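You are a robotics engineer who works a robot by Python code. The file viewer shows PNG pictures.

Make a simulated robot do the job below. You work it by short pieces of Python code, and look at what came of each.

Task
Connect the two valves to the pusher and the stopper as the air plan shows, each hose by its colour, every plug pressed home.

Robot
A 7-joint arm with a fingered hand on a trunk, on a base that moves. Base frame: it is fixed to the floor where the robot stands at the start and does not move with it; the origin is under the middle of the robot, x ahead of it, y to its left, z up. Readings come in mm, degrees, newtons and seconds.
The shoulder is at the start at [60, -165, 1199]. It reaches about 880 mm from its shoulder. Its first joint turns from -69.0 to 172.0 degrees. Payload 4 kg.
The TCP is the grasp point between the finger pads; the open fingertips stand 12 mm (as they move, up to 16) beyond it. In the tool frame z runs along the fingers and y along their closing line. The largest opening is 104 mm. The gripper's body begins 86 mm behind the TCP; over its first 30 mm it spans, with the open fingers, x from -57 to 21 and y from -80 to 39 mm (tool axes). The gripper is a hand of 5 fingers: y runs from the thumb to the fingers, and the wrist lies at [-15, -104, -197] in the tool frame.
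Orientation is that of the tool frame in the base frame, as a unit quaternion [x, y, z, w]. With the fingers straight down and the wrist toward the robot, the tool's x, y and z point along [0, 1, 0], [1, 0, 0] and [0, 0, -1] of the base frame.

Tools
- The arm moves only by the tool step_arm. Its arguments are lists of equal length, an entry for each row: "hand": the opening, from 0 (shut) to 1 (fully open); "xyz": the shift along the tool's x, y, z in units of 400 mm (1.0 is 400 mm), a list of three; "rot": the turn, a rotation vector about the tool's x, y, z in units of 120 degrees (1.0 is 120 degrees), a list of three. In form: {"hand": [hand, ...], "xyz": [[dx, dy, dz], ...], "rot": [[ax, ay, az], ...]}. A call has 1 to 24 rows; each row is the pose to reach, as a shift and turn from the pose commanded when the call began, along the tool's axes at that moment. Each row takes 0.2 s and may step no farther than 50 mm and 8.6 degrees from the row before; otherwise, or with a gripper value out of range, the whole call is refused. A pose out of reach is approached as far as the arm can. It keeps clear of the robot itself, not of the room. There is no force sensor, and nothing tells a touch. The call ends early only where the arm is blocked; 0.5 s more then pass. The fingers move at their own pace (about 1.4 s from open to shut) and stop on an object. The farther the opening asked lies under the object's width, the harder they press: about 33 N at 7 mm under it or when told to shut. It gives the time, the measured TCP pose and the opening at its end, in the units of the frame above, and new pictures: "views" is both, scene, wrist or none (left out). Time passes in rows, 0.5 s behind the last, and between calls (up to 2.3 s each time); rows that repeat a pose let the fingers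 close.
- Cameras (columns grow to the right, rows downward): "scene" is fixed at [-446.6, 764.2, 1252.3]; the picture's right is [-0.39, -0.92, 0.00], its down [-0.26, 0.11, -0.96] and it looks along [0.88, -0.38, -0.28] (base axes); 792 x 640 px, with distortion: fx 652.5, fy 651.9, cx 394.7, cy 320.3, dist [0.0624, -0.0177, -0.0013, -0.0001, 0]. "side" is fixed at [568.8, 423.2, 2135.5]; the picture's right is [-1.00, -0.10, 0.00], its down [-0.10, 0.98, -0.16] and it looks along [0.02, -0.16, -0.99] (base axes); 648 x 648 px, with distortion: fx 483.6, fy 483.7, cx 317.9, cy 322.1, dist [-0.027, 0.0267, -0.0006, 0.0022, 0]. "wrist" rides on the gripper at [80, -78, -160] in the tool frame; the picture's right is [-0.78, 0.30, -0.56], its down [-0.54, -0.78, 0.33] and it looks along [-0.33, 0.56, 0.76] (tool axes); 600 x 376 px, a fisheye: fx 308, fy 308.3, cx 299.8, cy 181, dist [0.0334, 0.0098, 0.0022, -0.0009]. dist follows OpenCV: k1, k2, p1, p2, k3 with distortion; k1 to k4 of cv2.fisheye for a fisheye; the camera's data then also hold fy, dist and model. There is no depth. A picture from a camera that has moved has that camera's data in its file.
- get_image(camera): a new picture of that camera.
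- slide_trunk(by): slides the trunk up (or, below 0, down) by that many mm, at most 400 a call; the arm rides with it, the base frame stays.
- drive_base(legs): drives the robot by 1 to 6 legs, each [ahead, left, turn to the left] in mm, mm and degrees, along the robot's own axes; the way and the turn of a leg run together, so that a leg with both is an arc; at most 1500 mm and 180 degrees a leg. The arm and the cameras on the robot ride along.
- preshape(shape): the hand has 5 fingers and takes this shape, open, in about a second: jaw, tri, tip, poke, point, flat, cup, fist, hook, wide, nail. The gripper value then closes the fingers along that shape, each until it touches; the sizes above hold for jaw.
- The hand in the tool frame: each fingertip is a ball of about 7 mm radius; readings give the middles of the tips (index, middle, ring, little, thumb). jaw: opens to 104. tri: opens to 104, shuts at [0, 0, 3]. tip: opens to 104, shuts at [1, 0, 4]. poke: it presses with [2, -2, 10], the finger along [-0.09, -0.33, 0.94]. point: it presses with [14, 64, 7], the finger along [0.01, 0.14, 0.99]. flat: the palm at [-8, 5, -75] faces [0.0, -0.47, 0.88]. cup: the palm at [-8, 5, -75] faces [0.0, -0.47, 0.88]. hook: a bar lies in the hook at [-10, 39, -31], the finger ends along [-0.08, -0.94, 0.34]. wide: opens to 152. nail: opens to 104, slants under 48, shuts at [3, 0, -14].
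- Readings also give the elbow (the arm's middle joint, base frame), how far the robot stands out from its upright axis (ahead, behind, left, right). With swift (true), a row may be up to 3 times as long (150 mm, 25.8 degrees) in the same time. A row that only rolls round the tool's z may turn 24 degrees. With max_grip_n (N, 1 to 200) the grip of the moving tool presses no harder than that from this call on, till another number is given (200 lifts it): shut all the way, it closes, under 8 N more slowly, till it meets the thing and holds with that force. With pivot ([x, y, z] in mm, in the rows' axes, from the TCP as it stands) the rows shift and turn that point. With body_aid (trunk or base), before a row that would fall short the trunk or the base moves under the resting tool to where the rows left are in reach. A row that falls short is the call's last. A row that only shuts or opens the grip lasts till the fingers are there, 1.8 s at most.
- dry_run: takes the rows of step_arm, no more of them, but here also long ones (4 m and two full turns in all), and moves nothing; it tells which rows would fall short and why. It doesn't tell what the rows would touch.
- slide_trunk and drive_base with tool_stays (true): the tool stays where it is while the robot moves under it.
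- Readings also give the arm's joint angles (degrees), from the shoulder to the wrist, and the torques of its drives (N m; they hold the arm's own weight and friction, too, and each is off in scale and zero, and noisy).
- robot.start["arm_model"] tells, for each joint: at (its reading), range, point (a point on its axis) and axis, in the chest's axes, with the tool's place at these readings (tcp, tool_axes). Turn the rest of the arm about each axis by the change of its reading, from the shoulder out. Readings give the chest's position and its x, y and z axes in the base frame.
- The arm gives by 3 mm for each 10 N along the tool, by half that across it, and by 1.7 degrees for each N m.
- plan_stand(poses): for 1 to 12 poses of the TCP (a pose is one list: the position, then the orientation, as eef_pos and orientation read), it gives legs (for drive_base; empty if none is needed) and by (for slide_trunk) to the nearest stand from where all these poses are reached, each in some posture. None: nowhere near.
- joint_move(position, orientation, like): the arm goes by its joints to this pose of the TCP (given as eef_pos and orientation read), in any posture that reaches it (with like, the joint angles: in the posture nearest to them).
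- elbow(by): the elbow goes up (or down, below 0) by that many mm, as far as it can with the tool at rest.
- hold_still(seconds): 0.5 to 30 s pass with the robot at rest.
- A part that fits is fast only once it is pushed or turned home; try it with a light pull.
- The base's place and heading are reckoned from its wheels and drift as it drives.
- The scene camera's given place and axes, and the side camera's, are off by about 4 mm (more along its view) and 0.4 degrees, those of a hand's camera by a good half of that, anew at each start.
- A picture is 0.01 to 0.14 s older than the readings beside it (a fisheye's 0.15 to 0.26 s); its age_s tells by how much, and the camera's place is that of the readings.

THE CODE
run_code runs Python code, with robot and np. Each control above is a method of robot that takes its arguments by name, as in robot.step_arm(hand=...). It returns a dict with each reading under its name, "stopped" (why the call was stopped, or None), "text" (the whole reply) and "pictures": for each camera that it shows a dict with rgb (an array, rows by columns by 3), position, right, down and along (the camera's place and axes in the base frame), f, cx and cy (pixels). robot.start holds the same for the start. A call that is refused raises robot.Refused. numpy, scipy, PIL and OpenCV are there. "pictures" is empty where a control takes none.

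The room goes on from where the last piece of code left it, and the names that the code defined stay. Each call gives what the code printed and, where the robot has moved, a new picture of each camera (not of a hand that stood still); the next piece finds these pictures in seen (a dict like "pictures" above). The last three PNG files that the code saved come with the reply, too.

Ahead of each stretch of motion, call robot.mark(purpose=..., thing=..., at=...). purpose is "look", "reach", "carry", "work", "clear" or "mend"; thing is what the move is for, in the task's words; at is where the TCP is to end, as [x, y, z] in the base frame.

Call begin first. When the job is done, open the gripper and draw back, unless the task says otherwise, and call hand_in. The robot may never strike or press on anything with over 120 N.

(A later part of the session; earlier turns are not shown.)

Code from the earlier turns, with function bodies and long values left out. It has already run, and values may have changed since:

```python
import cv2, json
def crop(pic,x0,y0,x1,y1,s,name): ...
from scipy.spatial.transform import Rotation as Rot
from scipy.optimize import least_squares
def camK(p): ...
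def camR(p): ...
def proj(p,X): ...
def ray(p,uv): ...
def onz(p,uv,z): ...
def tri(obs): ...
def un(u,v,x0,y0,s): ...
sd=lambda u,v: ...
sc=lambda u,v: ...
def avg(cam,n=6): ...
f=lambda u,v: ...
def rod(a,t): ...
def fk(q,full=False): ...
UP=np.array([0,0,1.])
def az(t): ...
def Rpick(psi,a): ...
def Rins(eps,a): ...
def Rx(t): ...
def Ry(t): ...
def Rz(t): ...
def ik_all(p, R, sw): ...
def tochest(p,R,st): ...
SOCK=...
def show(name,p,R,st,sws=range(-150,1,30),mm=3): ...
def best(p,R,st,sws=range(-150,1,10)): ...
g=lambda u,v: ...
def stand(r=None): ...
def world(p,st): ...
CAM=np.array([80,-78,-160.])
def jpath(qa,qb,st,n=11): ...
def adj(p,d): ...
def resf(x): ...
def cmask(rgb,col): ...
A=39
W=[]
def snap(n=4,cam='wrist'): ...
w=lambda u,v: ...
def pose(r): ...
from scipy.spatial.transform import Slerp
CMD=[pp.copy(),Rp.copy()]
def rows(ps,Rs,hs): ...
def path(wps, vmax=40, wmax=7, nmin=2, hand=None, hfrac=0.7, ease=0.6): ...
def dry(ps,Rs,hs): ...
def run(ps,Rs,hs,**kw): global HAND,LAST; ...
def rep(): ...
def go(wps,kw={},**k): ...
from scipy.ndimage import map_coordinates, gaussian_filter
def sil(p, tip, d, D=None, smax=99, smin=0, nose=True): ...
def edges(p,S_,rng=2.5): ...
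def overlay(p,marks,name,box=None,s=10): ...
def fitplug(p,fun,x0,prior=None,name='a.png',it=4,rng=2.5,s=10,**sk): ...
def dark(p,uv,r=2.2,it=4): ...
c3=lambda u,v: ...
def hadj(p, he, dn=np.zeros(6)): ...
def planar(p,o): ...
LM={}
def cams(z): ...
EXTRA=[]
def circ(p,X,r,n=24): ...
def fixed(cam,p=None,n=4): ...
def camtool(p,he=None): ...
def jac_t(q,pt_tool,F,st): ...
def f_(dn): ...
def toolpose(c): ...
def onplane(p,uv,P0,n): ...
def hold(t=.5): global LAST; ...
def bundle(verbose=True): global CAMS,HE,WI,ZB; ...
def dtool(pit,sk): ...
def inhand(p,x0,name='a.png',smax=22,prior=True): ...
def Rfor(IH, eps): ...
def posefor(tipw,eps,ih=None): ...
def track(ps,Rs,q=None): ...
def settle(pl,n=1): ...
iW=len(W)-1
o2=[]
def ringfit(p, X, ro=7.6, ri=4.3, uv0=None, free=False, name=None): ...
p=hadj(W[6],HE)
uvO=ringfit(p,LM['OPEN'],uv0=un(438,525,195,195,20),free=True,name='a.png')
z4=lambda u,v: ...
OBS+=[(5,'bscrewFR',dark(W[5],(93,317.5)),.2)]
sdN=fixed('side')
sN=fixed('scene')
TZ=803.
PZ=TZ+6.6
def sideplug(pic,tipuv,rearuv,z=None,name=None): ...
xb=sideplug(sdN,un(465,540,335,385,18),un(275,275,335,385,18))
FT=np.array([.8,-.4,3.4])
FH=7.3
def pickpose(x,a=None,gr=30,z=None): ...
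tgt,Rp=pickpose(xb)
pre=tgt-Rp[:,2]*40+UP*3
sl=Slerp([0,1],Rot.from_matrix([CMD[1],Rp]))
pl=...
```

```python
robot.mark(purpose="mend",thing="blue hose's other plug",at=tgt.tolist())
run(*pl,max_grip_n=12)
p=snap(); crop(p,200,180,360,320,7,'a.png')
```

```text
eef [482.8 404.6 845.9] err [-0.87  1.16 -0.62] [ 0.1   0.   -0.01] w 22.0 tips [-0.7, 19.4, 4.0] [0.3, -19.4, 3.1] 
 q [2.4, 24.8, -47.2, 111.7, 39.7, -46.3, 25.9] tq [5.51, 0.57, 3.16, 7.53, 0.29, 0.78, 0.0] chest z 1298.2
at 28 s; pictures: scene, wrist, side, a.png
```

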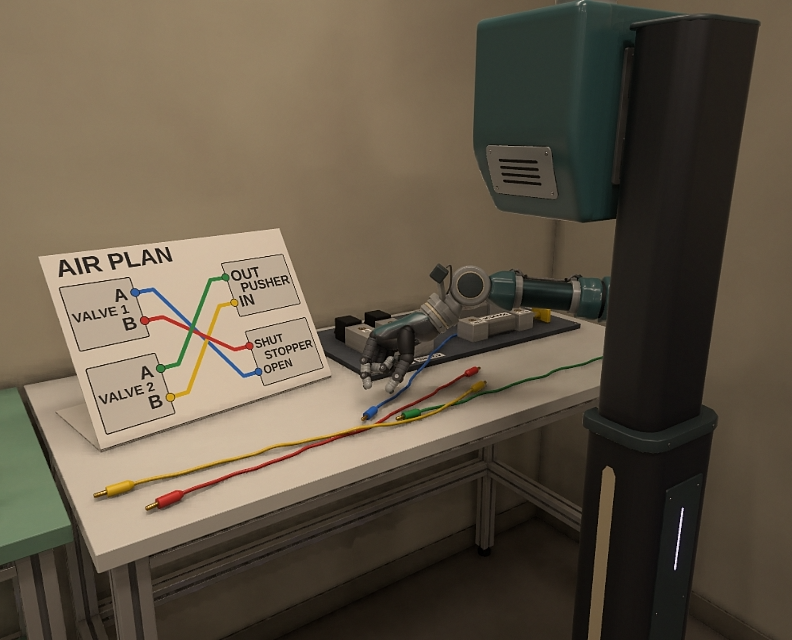

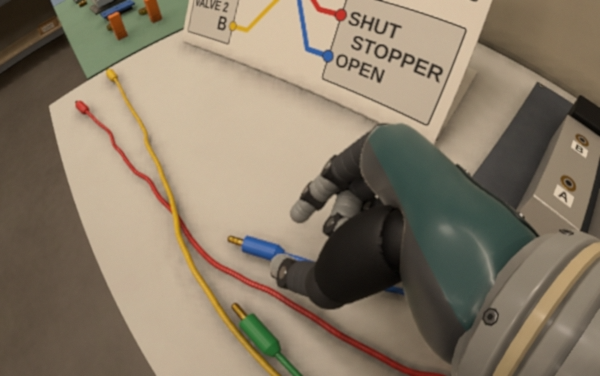

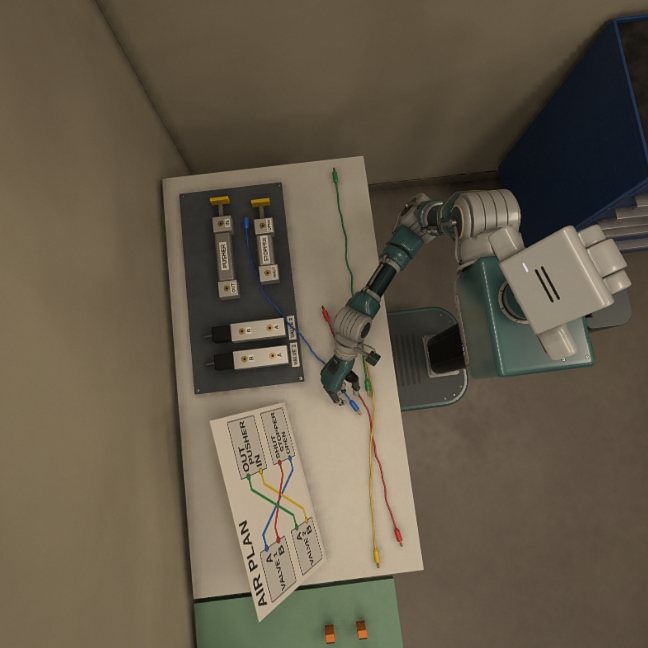

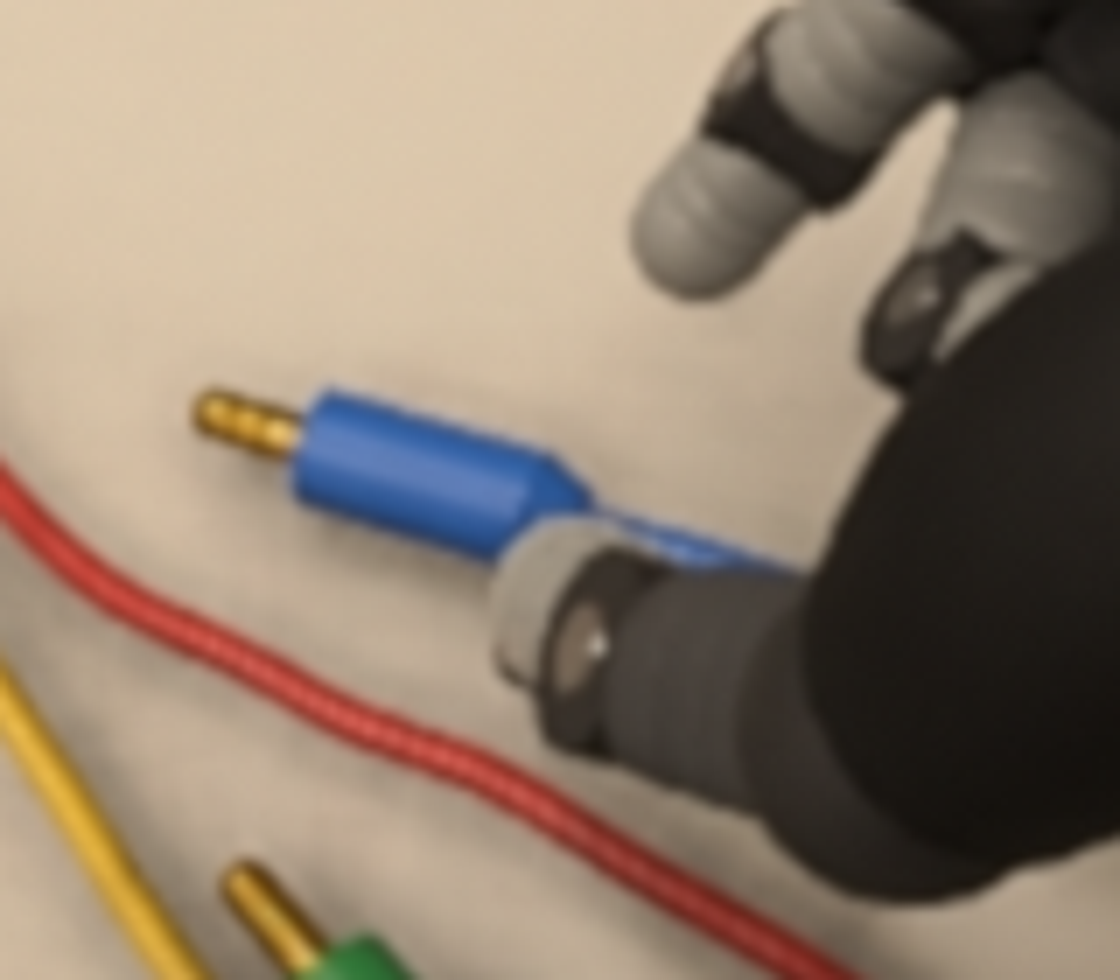

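```python
iW=len(W)-1; p=hadj(W[iW],HE)
for k,uv in [('V1A',(568,183)),('V1B',(581.5,139))]:
    u=ringfit(p,LM[k],uv0=uv,ro=8.2,ri=4.9); print(k,u,dark(p,uv),proj(p,LM[k])); OBS.append((iW,k,(u+dark(p,uv))/2,.25))
xw=sideplug(p,un(193,408,200,180,7),un(595,510,200,180,7),name='a.png')
sdN=fixed('side',sdN); 
OBS+=[(iW,'bLg',proj(p,np.array([xw[0],xw[1],PZ])-az(xw[2])*25)[0],.25),('side','bLg',proj(sdN,np.array([xb[0],xb[1],PZ])-az(xb[2])*25)[0],.25),(iW,'greenL',np.array((259,335.)),1.5)]
OBS.pop(); EXTRA.append(lambda L,C,v:(L['bLg'][2]-L['btip'][2])/.4)
bundle(); print(LM['bLg'])
```

```text
V1A [567.92 182.77] [568.11 182.6 ] [[571.52 181.85]]
V1B [581.67 139.63] [581.83 139.45] [[585.05 138.05]]
fit rms px 0.29 n 51 / 54
[446.29 447.96 809.6 ] 134.0924831632374 [446.87 447.66 130.91]
fixed [-2.84  1.07 -0.7  -0.04  0.09 -0.15  0.88  1.46  3.28 -0.    0.34  0.31 -2.28  1.52 -0.14] 
HE [-0.4   0.13 -1.31  0.02  0.24  0.11] [0.91 0.8  0.8  0.1  0.11 0.09]
noise [0, 1, 2, 4, 5, 6, 7] [[ 0.39  0.06 -0.51  0.03  0.    0.02]
 [-0.74 -2.12  0.23 -0.26  0.16  0.15]
 [-3.1   1.46  2.96  0.03  0.06 -0.04]
 [-0.02  0.59 -0.56  0.05 -0.    0.  ]
 [-0.12 -0.38  0.24 -0.03 -0.01 -0.03]
 [ 0.25  0.06 -0.57  0.04  0.08 -0.05]
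 [-0.12 -0.25  0.89 -0.03 -0.11  0.01]]
IN [879.02 -38.76 852.68] [1.22 0.73 1.01]
OPEN [761.64 -43.58 852.54] [0.97 0.68 0.99]
OUT [839.05 143.3  852.55] [0.98 0.79 1.01]
SHUT [732.61  89.95 852.5 ] [0.78 0.71 1.  ]
V1A [694.18 314.78 852.5 ] [0.83 0.74 1.01]
V1B [767.53 330.33 852.46] [0.93 0.8  1.01]
V2A [710.14 240.95 852.51] [0.83 0.81 1.01]
V2B [783.77 256.6  852.53] [0.9  0.82 1.01]
btip [588.93 -90.39 808.94] [0.82 0.8  1.24]
tFR [ 496.45 -305.    802.17] [1.01 1.47 1.14]
[462.43 428.94 809.  ]
at 28 s; pictures: a.png
```

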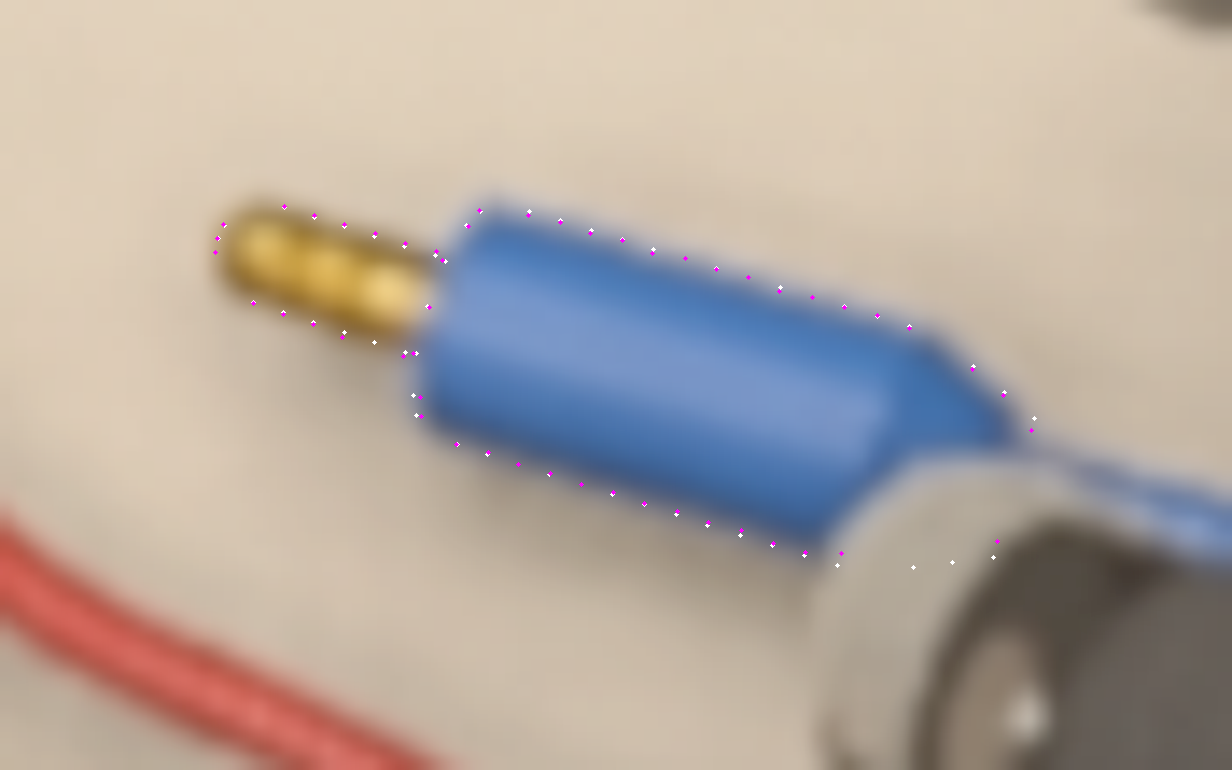

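```python
TZ=802.4; PZ=TZ+6.6; FH=6.9
xw=sideplug(CAMS[iW],un(193,408,200,180,7),un(595,510,200,180,7))
tgt,Rp=pickpose(xw); print(tgt)
def descend_close(tgt,Rp,grip=12):
    ps,Rs,hs=settle(path([(tgt-Rp[:,2]*8+UP*4,Rp),(tgt,Rp)],nmin=5,vmax=12,ease=.9),1)
    ps,Rs,hs=settle((ps,Rs,hs),3); hs[-3:]=0
    return run(ps,Rs,hs,max_grip_n=grip)
descend_close(tgt,Rp)
p=snap(); crop(p,220,180,340,300,8,'a.png'); sN=fixed('scene'); crop(sN,340,370,410,430,14,'b.png')
```

```text
fit rms px 0.25 n 51 / 54
[445.35 448.28 809.  ] 134.23487970170567 [445.92 447.92 131.19]
[467.79 423.53 811.44]
eef [466.6 422.8 812.8] err [-1.19 -0.73  1.36] [-0.    0.02 -0.07] w 9.0 tips [1.5, 11.8, 4.1] [-0.7, -13.6, 3.0] 
 q [-0.3, 20.8, -48.8, 106.2, 34.8, -41.9, 25.4] tq [5.18, -0.68, 2.13, 7.04, 0.31, 0.74, -0.06] chest z 1298.2
at 31 s; pictures: scene, wrist, side, a.png, b.png
```

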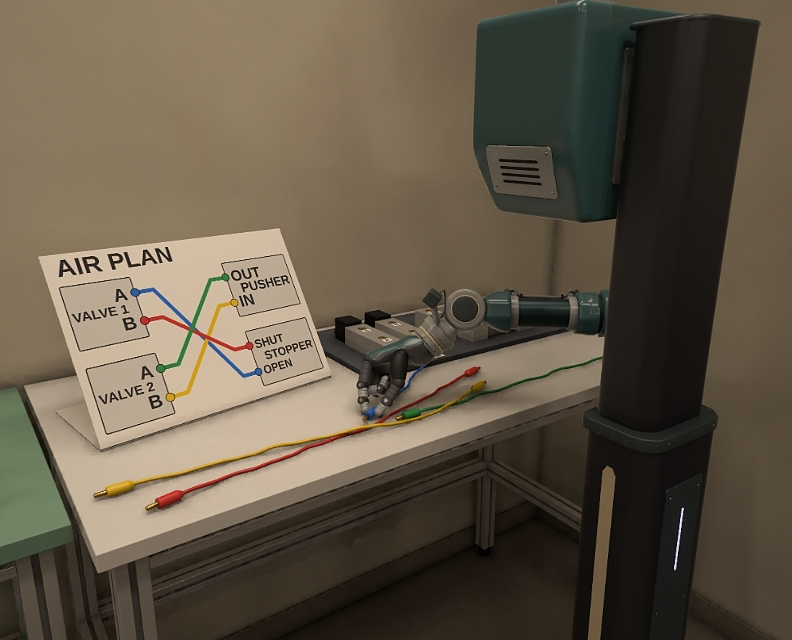

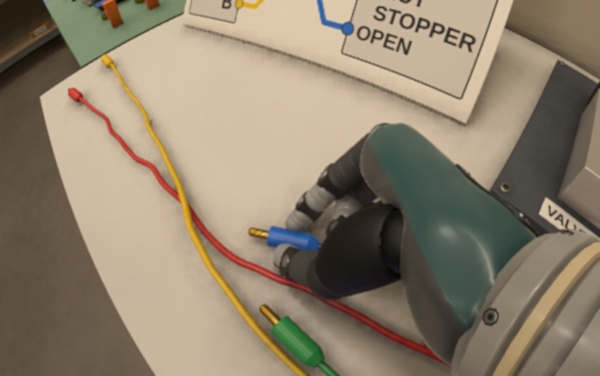

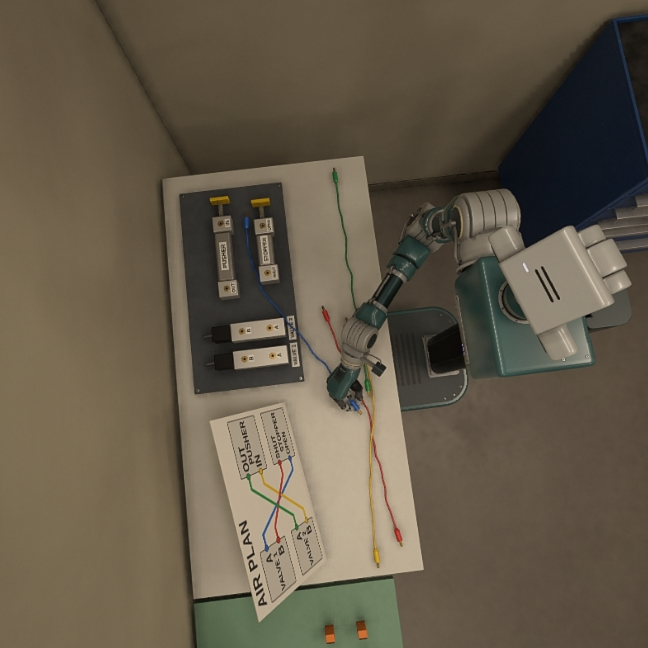

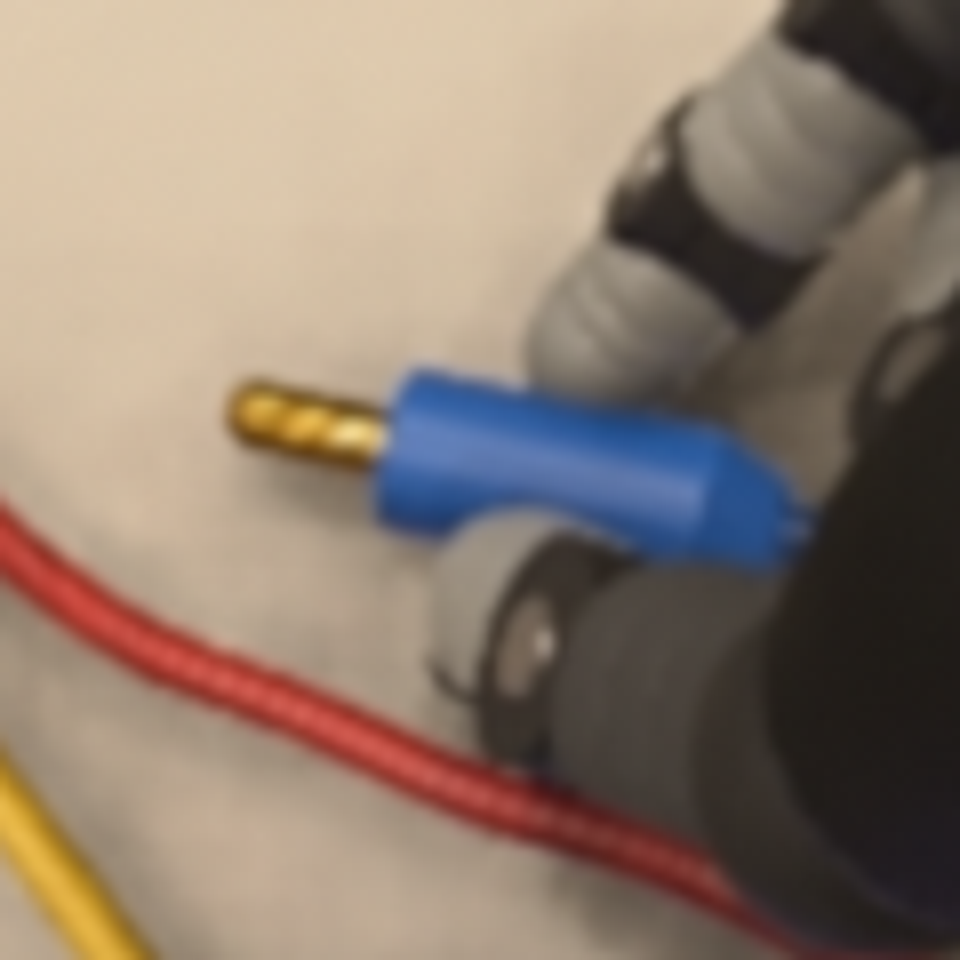

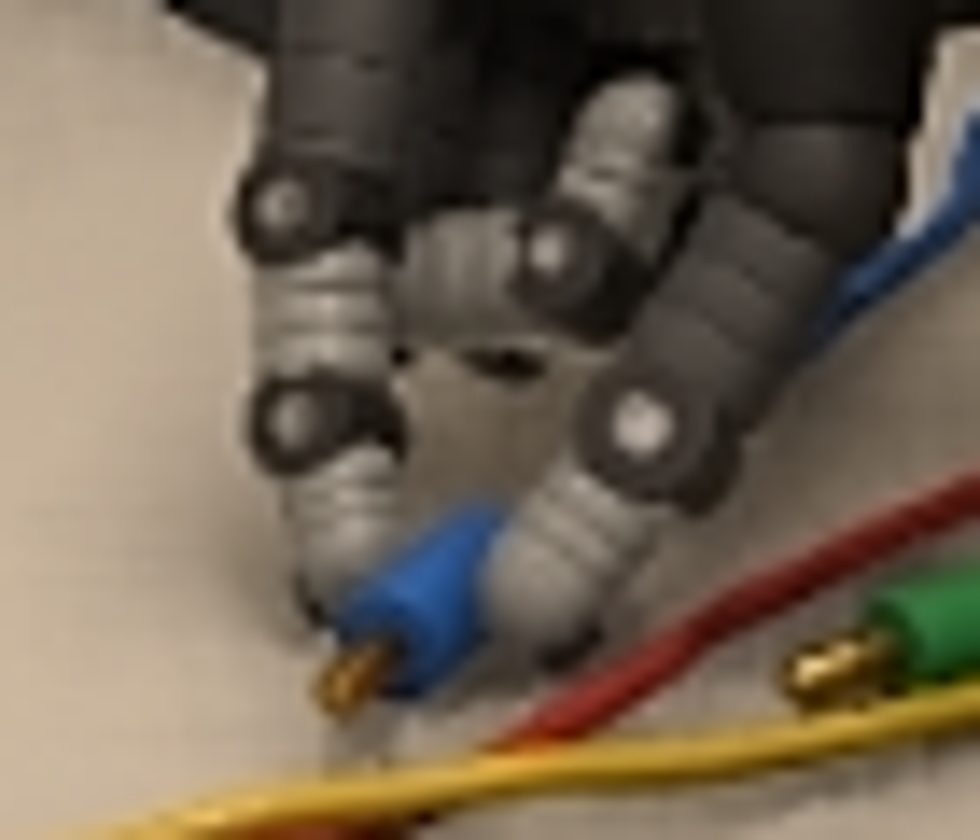

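```python
IH=inhand(W[-1],[20,-.7,24,39,0])
st=stand()
for P_ in ([600,250],[585,290],[560,340],[540,380]):
    for ps_ in (-70,-55,-40):
        o=[]
        for z in (1300,1400):
            s2=list(st); s2[3]=z; m,sw,q=best([*P_,812],Rpick(ps_,39),s2,range(-170,1,5)); o.append((round(m),sw,None if q is None else q.round()))
        print(P_,ps_,o)
```

```text
fit rms px 0.19 n 28 / 28
in hand [21.77 -2.51 21.61 38.71 -2.47] grasp [-1.62 -1.21  2.87]
[600, 250] -70 [(17, -115, array([  69.,   -6., -129.,   55.,  108.,  -98., -112.])), (-99, None, None)]
[600, 250] -55 [(16, -115, array([  70.,   -6., -131.,   63.,   99.,  -98., -116.])), (5, -120, array([  53.,  -17., -142.,   30.,  100.,  -92., -130.]))]
[600, 250] -40 [(15, -110, array([  69.,   -5., -130.,   72.,   86., -100., -118.])), (14, -90, array([  48.,   -8., -117.,   45.,   63., -101., -132.]))]
[585, 290] -70 [(12, -110, array([  66.,  -11., -126.,   48.,  106., -101., -112.])), (-99, None, None)]
[585, 290] -55 [(12, -105, array([  65.,  -10., -124.,   56.,   94., -103., -115.])), (-99, None, None)]
[585, 290] -40 [(12, -105, array([  66.,  -10., -127.,   65.,   86., -103., -119.])), (9, -70, array([  41.,  -14., -103.,   35.,   46., -105., -137.]))]
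[560, 340] -70 [(6, -90, array([  58.,  -17., -112.,   37.,   91., -109., -112.])), (-99, None, None)]
[560, 340] -55 [(5, -95, array([  60.,  -18., -119.,   46.,   89., -108., -116.])), (-99, None, None)]
[560, 340] -40 [(6, -95, array([  60.,  -17., -121.,   56.,   81., -109., -120.])), (-99, None, None)]
[540, 380] -70 [(-5, -60, array([  48.,  -28.,  -88.,   20.,   62., -115., -119.])), (-99, None, None)]
[540, 380] -55 [(-1, -70, array([  49.,  -24., -100.,   33.,   66., -116., -122.])), (-99, None, None)]
[540, 380] -40 [(0, -80, array([  52.,  -22., -111.,   45.,   69., -115., -124.])), (-99, None, None)]
at 31 s; pictures: a.png
```

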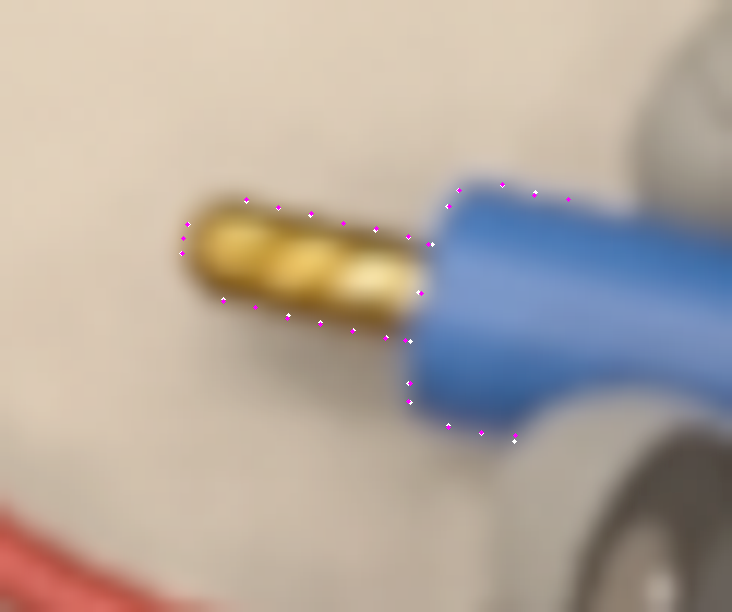

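```python
q7=CAMS[7]
x=fitplug(q7,lambda x:(np.array([x[0],x[1],PZ]),az(x[2]),dict(ln=x[3],rn=x[4],lb=x[5],rb=x[6],lc=8,rc=3.2)),[*xw,15,2.8,25.5,6.7],name=None,smax=36); print(x)
pc=hadj(W[-1],HE); xx=fitplug(pc,lambda x:(np.array([x[0],x[1],PZ]),az(x[2])),xw,name=None,smax=22); pt,Rt=toolpose(pc)
print(xx,'tip',Rt.T@(np.array([xx[0],xx[1],PZ])-pt),'dir',Rt.T@az(xx[2]))
for L_,ps_ in [([170,690,900],140),([170,690,900],170),([200,640,1000],165),([230,600,1080],175)]:
    R_=Rpick(ps_,39); print(L_,ps_,best(L_,R_,st,range(-150,1,5)))
    pl=path([(CMD[0]+[-10,12,35],CMD[1]),(L_,R_)],vmax=25); print(len(pl[0]),dry(*pl))
```

```text
fit rms px 0.14 n 44 / 44
[445.89 447.97 131.18  15.14   2.94  24.12   6.68]
fit rms px 0.2 n 28 / 28
[445.35 445.28 133.62] tip [21.14 -1.79 23.3 ] dir [ 0.78 -0.04  0.63]
[170, 690, 900] 140 (np.float64(1.3159818759226312), -5, array([  3.92, -21.68, -91.22,  81.64,  -9.45, -53.32,  70.84]))
20 would fall short: row 17, 18, 19, 20 (row 17: the arm would meet the robot's body; short by 9.0 mm and 0.0 degrees; no clear posture reaches the last pose from here; it does with the base 71.0 mm ahead and 71.0 to the left; with body_aid the robot looks for a place from which the rows are in reach)
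fingertips at the last pose, as now bent (base frame): [[175.0, 700.0, 898.0], [199.0, 661.0, 938.0], [211.0, 647.0, 933.0], [220.0, 638.0, 931.0], [160.0, 681.0, 898.0]]
[170, 690, 900] 170 (np.float64(-2.4545402886659815), -25, array([ 21.69, -25.45, -90.88,  72.92,  37.1 , -47.69,  34.51]))
20 would fall short: row 18, 19, 20 (row 18: the arm would meet the robot's body; short by 12.0 mm and 1.0 degrees; no clear posture reaches the last pose from here; it does with the base 0.0 mm ahead and 100.0 to the left; with body_aid the robot looks for a place from which the rows are in reach)
fingertips at the last pose, as now bent (base frame): [[169.0, 701.0, 898.0], [210.0, 679.0, 938.0], [227.0, 673.0, 933.0], [239.0, 670.0, 931.0], [166.0, 677.0, 898.0]]
[200, 640, 1000] 165 (np.float64(4.155022244592175), -35, array([ 32.81, -18.84, -89.7 ,  98.79,  33.59, -61.59,  56.23]))
18 every row is in reach
fingertips at the last pose, as now bent (base frame): [[200.0, 651.0, 998.0], [238.0, 626.0, 1038.0], [255.0, 618.0, 1033.0], [267.0, 614.0, 1031.0], [195.0, 628.0, 998.0]]
[230, 600, 1080] 175 (np.float64(7.3098755609158275), -65, array([ 63.2 , -15.69, -89.9 , 107.03,  60.22, -53.01,  61.81]))
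17 every row is in reach
fingertips at the last pose, as now bent (base frame): [[228.0, 611.0, 1078.0], [270.0, 592.0, 1118.0], [288.0, 588.0, 1113.0], [300.0, 586.0, 1111.0], [227.0, 587.0, 1078.0]]
at 31 s; pictures: scene, wrist, side
```

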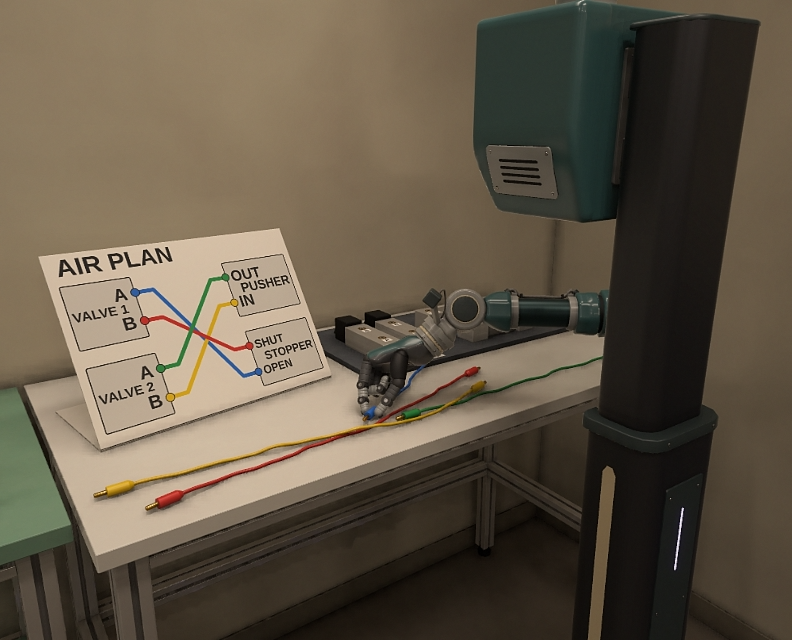

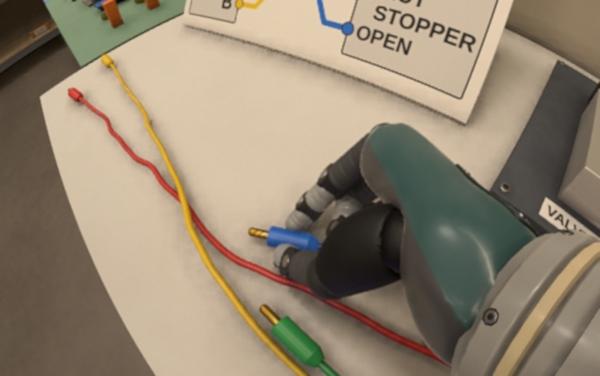

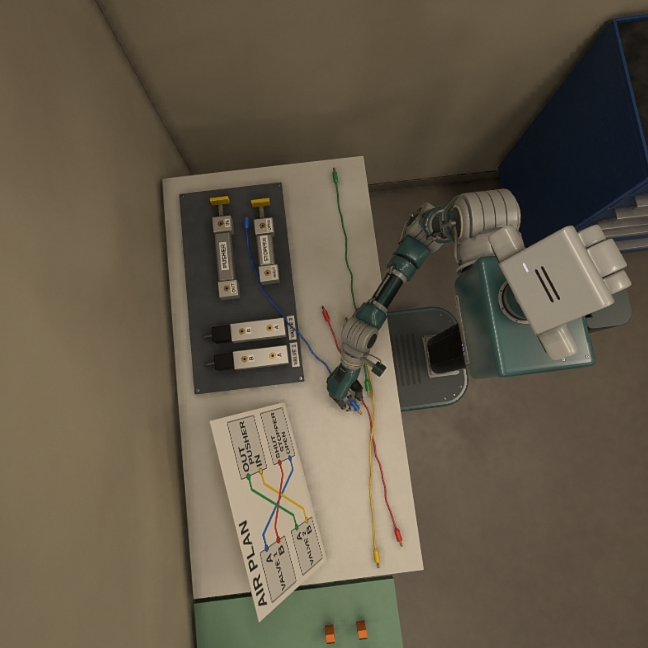

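```python
DIM=dict(ln=15.1,rn=2.92,lb=24.5,rb=6.68,lc=8.,rc=3.2); GY=-.5
robot.mark(purpose="mend",thing="blue hose, to draw its fallen plug off the board",at=[220,620,1030])
IH0=inhand(W[-1],[21,-1.8,23,39,-2],name=None)
run(*path([(CMD[0]+[-6,7,25],CMD[1]),([355,545,910],Rpick(148,39))],vmax=20))
p=snap(); IH=inhand(p,IH0); crop(p,220,180,340,300,8,'b.png')
```

```text
fit rms px 0.25 n 30 / 30
in hand [21.18 -1.78 23.33 38.84 -2.45] grasp [-2.16 -0.5   4.53]
eef [355.1 545.8 910.5] err [0.1 0.8 0.5] [-0.01  0.25  0.14] w 8.9 tips [1.5, 11.8, 4.1] [1.1, -12.6, 2.6] 
 q [6.2, 1.9, -61.6, 109.2, 26.4, -62.1, 29.9] tq [4.74, -6.12, 1.24, 7.56, 0.27, 0.82, -0.02] chest z 1298.2
fit rms px 0.24 n 30 / 30
in hand [23.01 -0.36 21.73 35.59  1.29] grasp [-1.38 -1.03  4.27]
at 34 s; pictures: scene, wrist, side, a.png, b.png
```

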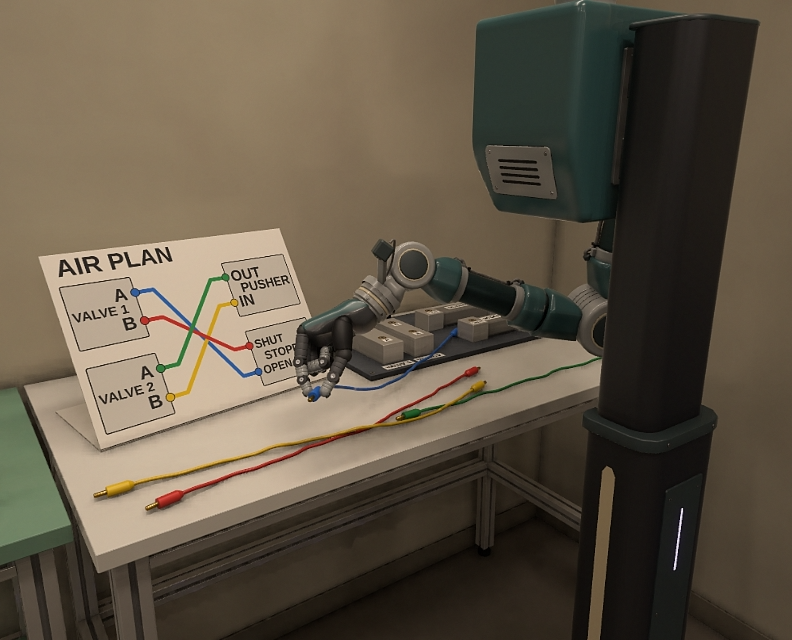

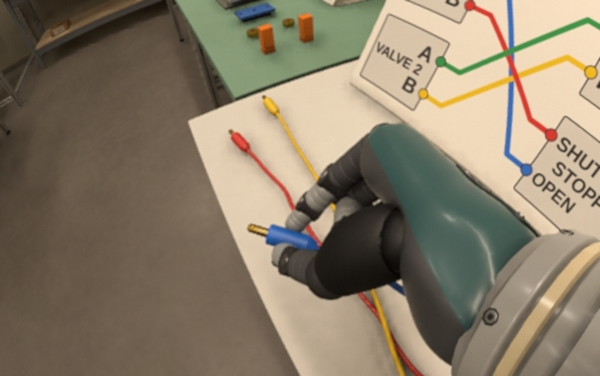

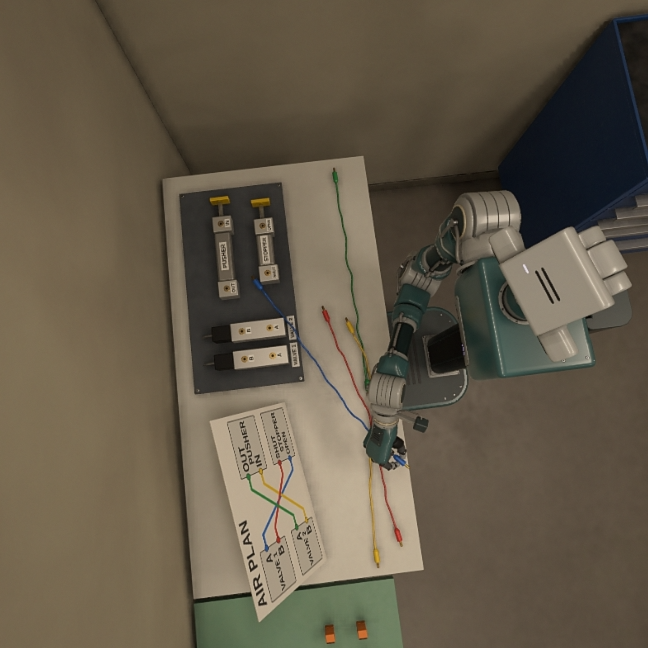

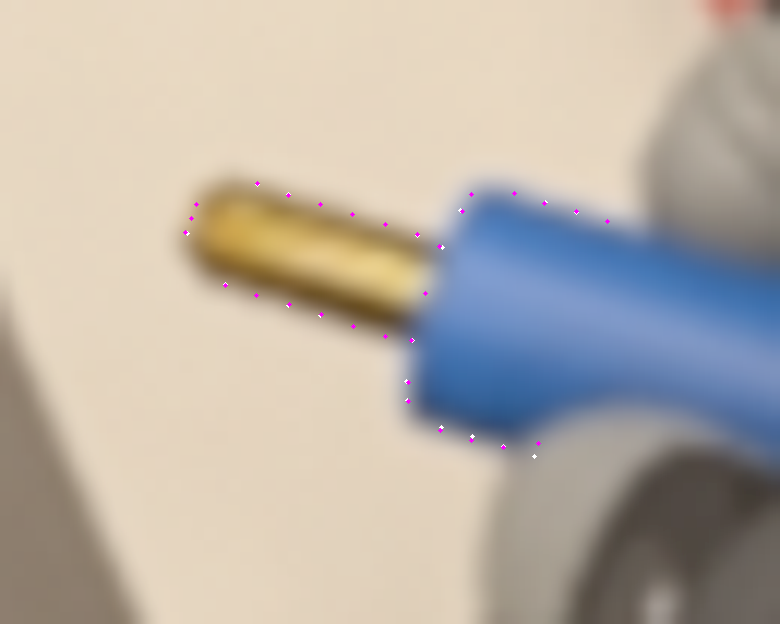

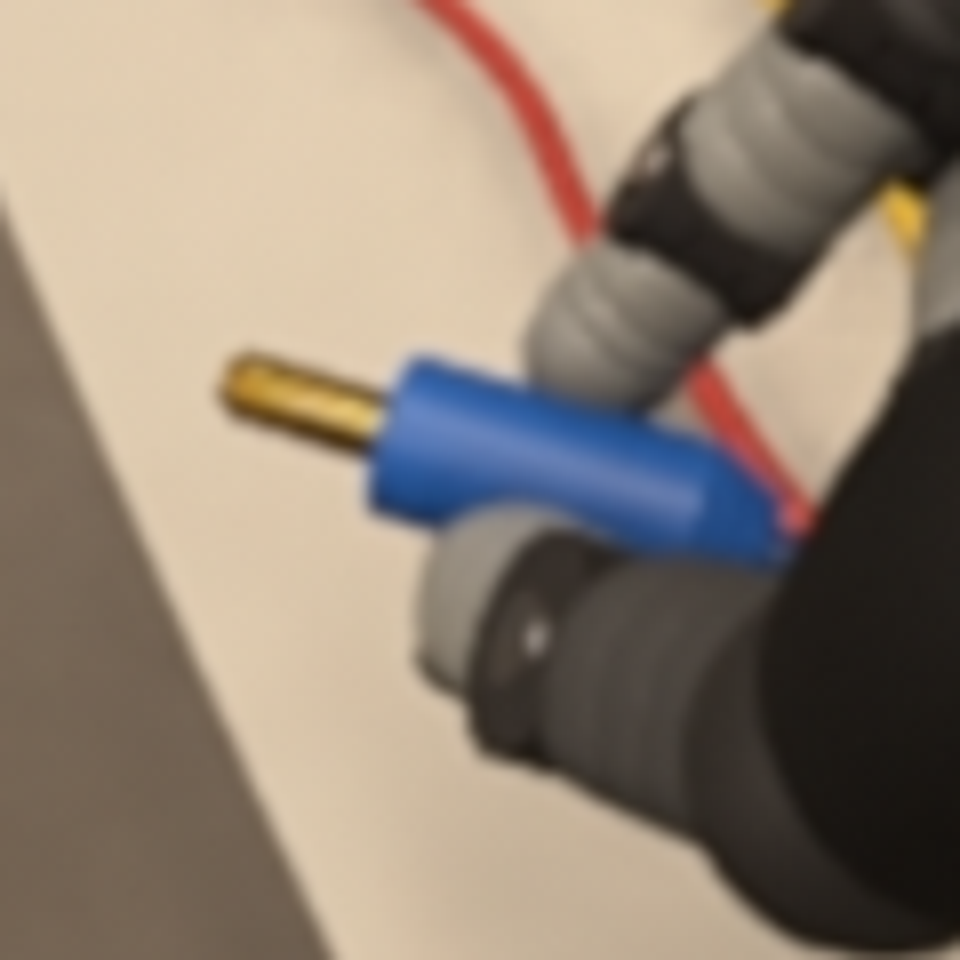

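```python
def fitmulti(views,x0,prior,names=None,it=4):
    # views: list of (picture, fun(x)->(tip,dir), sil kwargs, search range, sigma)
    x=np.array(x0,float)
    for i in range(it):
        ed=[edges(p,sil(p,*f(x),**sk),rg if i<2 else min(rg,1.6)) for p,f,sk,rg,sg in views]
        def rs(x):
            o=[]
            for (p,f,sk,rg,sg),(E,nn,Wt) in zip(views,ed):
                X=np.array([s_[0] for s_ in sil(p,*f(x),**sk)]); o.append(((proj(p,X)-E)*nn).sum(1)*Wt/sg if len(X)==len(E) else np.full(len(E),5.))
            return np.r_[np.concatenate(o),prior(x)]
        so=least_squares(rs,x,loss='cauchy'); x=so.x
    if names:
        for (p,f,sk,rg,sg),(E,nn,Wt),nm in zip(views,ed,names):
            if nm: overlay(p,[(proj(p,np.array([s_[0] for s_ in sil(p,*f(x),**sk)])),(255,255,255)),(E[Wt>.2],(255,0,255))],nm,s=12 if p['model']=='fisheye' else 20)
    return x,np.sqrt(np.diag(np.linalg.pinv(so.jac.T@so.jac)))
sN=fixed('scene',n=8); sdN=fixed('side',n=8); pt,Rt=toolpose(hadj(W[-1],HE))
d_=dtool(IH[3],IH[4])
for pic,nm in ((sN,'a.png'),(sdN,'b.png')):
    overlay(pic,[(proj(pic,np.array([s_[0] for s_ in sil(pic,pt+Rt@IH[:3],Rt@d_)])),(255,255,255))],nm,s=22)
crop(sdN,230,255,330,345,9,'c.png')
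```

```text
at 34 s; pictures: a.png, b.png, c.png
```

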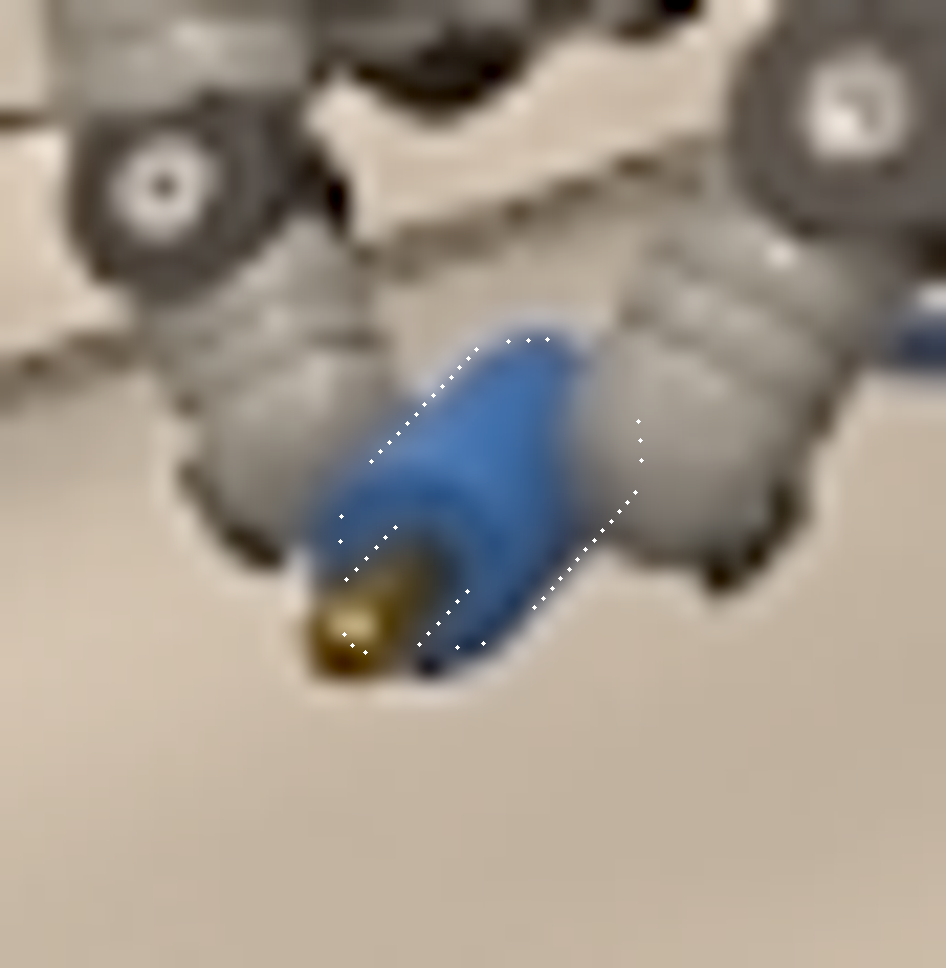

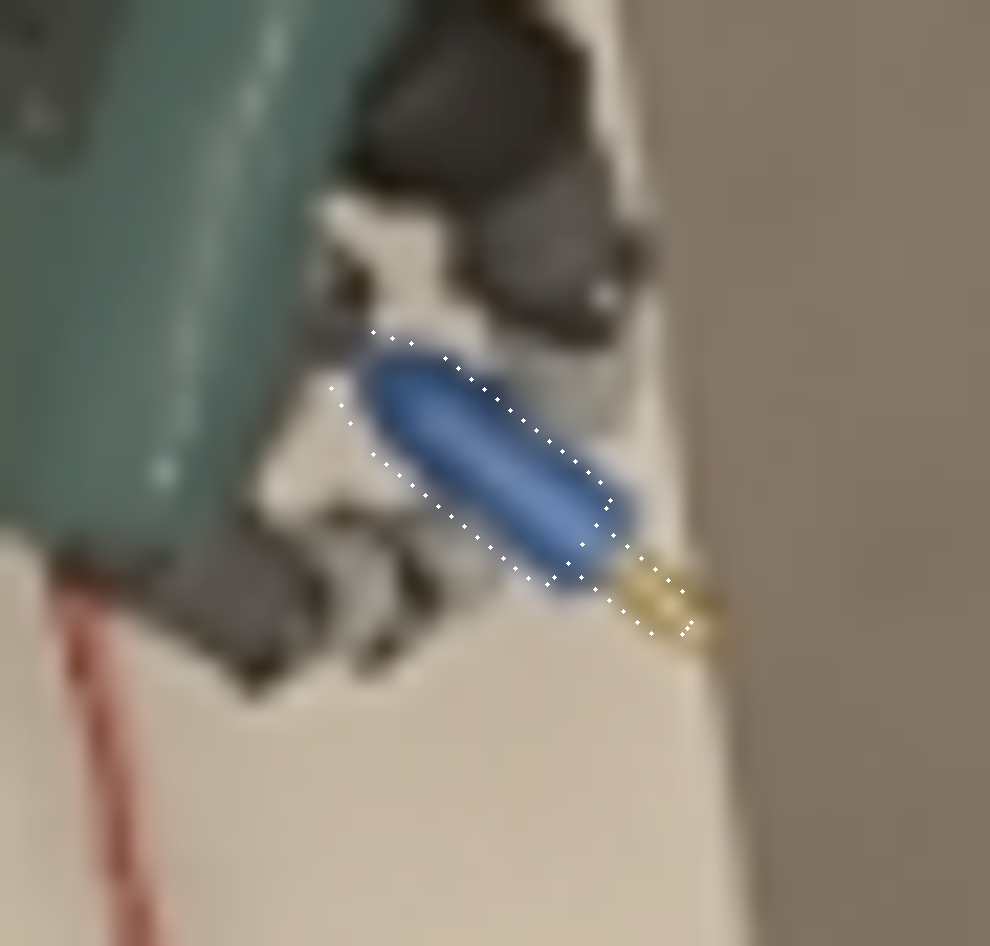

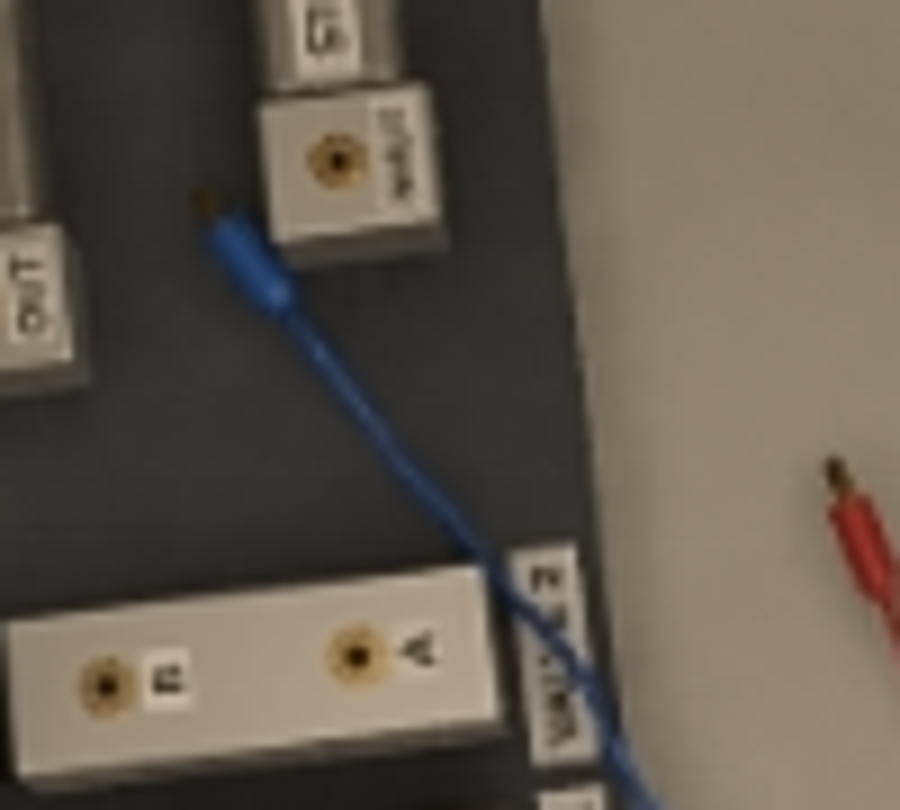

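```python
pl=path([([212,640,1008],Rpick(163,39))],vmax=20); t=dry(*pl); print(t)
if t.startswith('every'):
    run(*pl); p=snap(); IH=inhand(p,IH); sdN=fixed('side',n=6); crop(sdN,250,270,400,420,7,'b.png')
```

```text
every row is in reach
fingertips at the last pose, as now bent (base frame): [[212.0, 651.0, 1006.0], [252.0, 625.0, 1048.0], [268.0, 617.0, 1043.0], [280.0, 614.0, 1039.0], [205.0, 628.0, 1007.0]]
eef [ 213.4  640.7 1009. ] err [1.4 0.7 1. ] [-0.15  0.13 -0.02] w 8.1 tips [1.5, 11.8, 4.1] [1.1, -12.6, 2.6] 
 q [37.6, -18.2, -90.9, 100.5, 34.0, -60.8, 62.3] tq [6.89, -10.18, 5.63, 5.49, -0.21, 0.83, -0.01] chest z 1299.0
fit rms px 0.58 n 30 / 30
in hand [23.13  0.29 21.95 34.8   1.69] grasp [-1.49 -0.59  4.83]
at 38 s; pictures: scene, wrist, side, a.png, b.png
```

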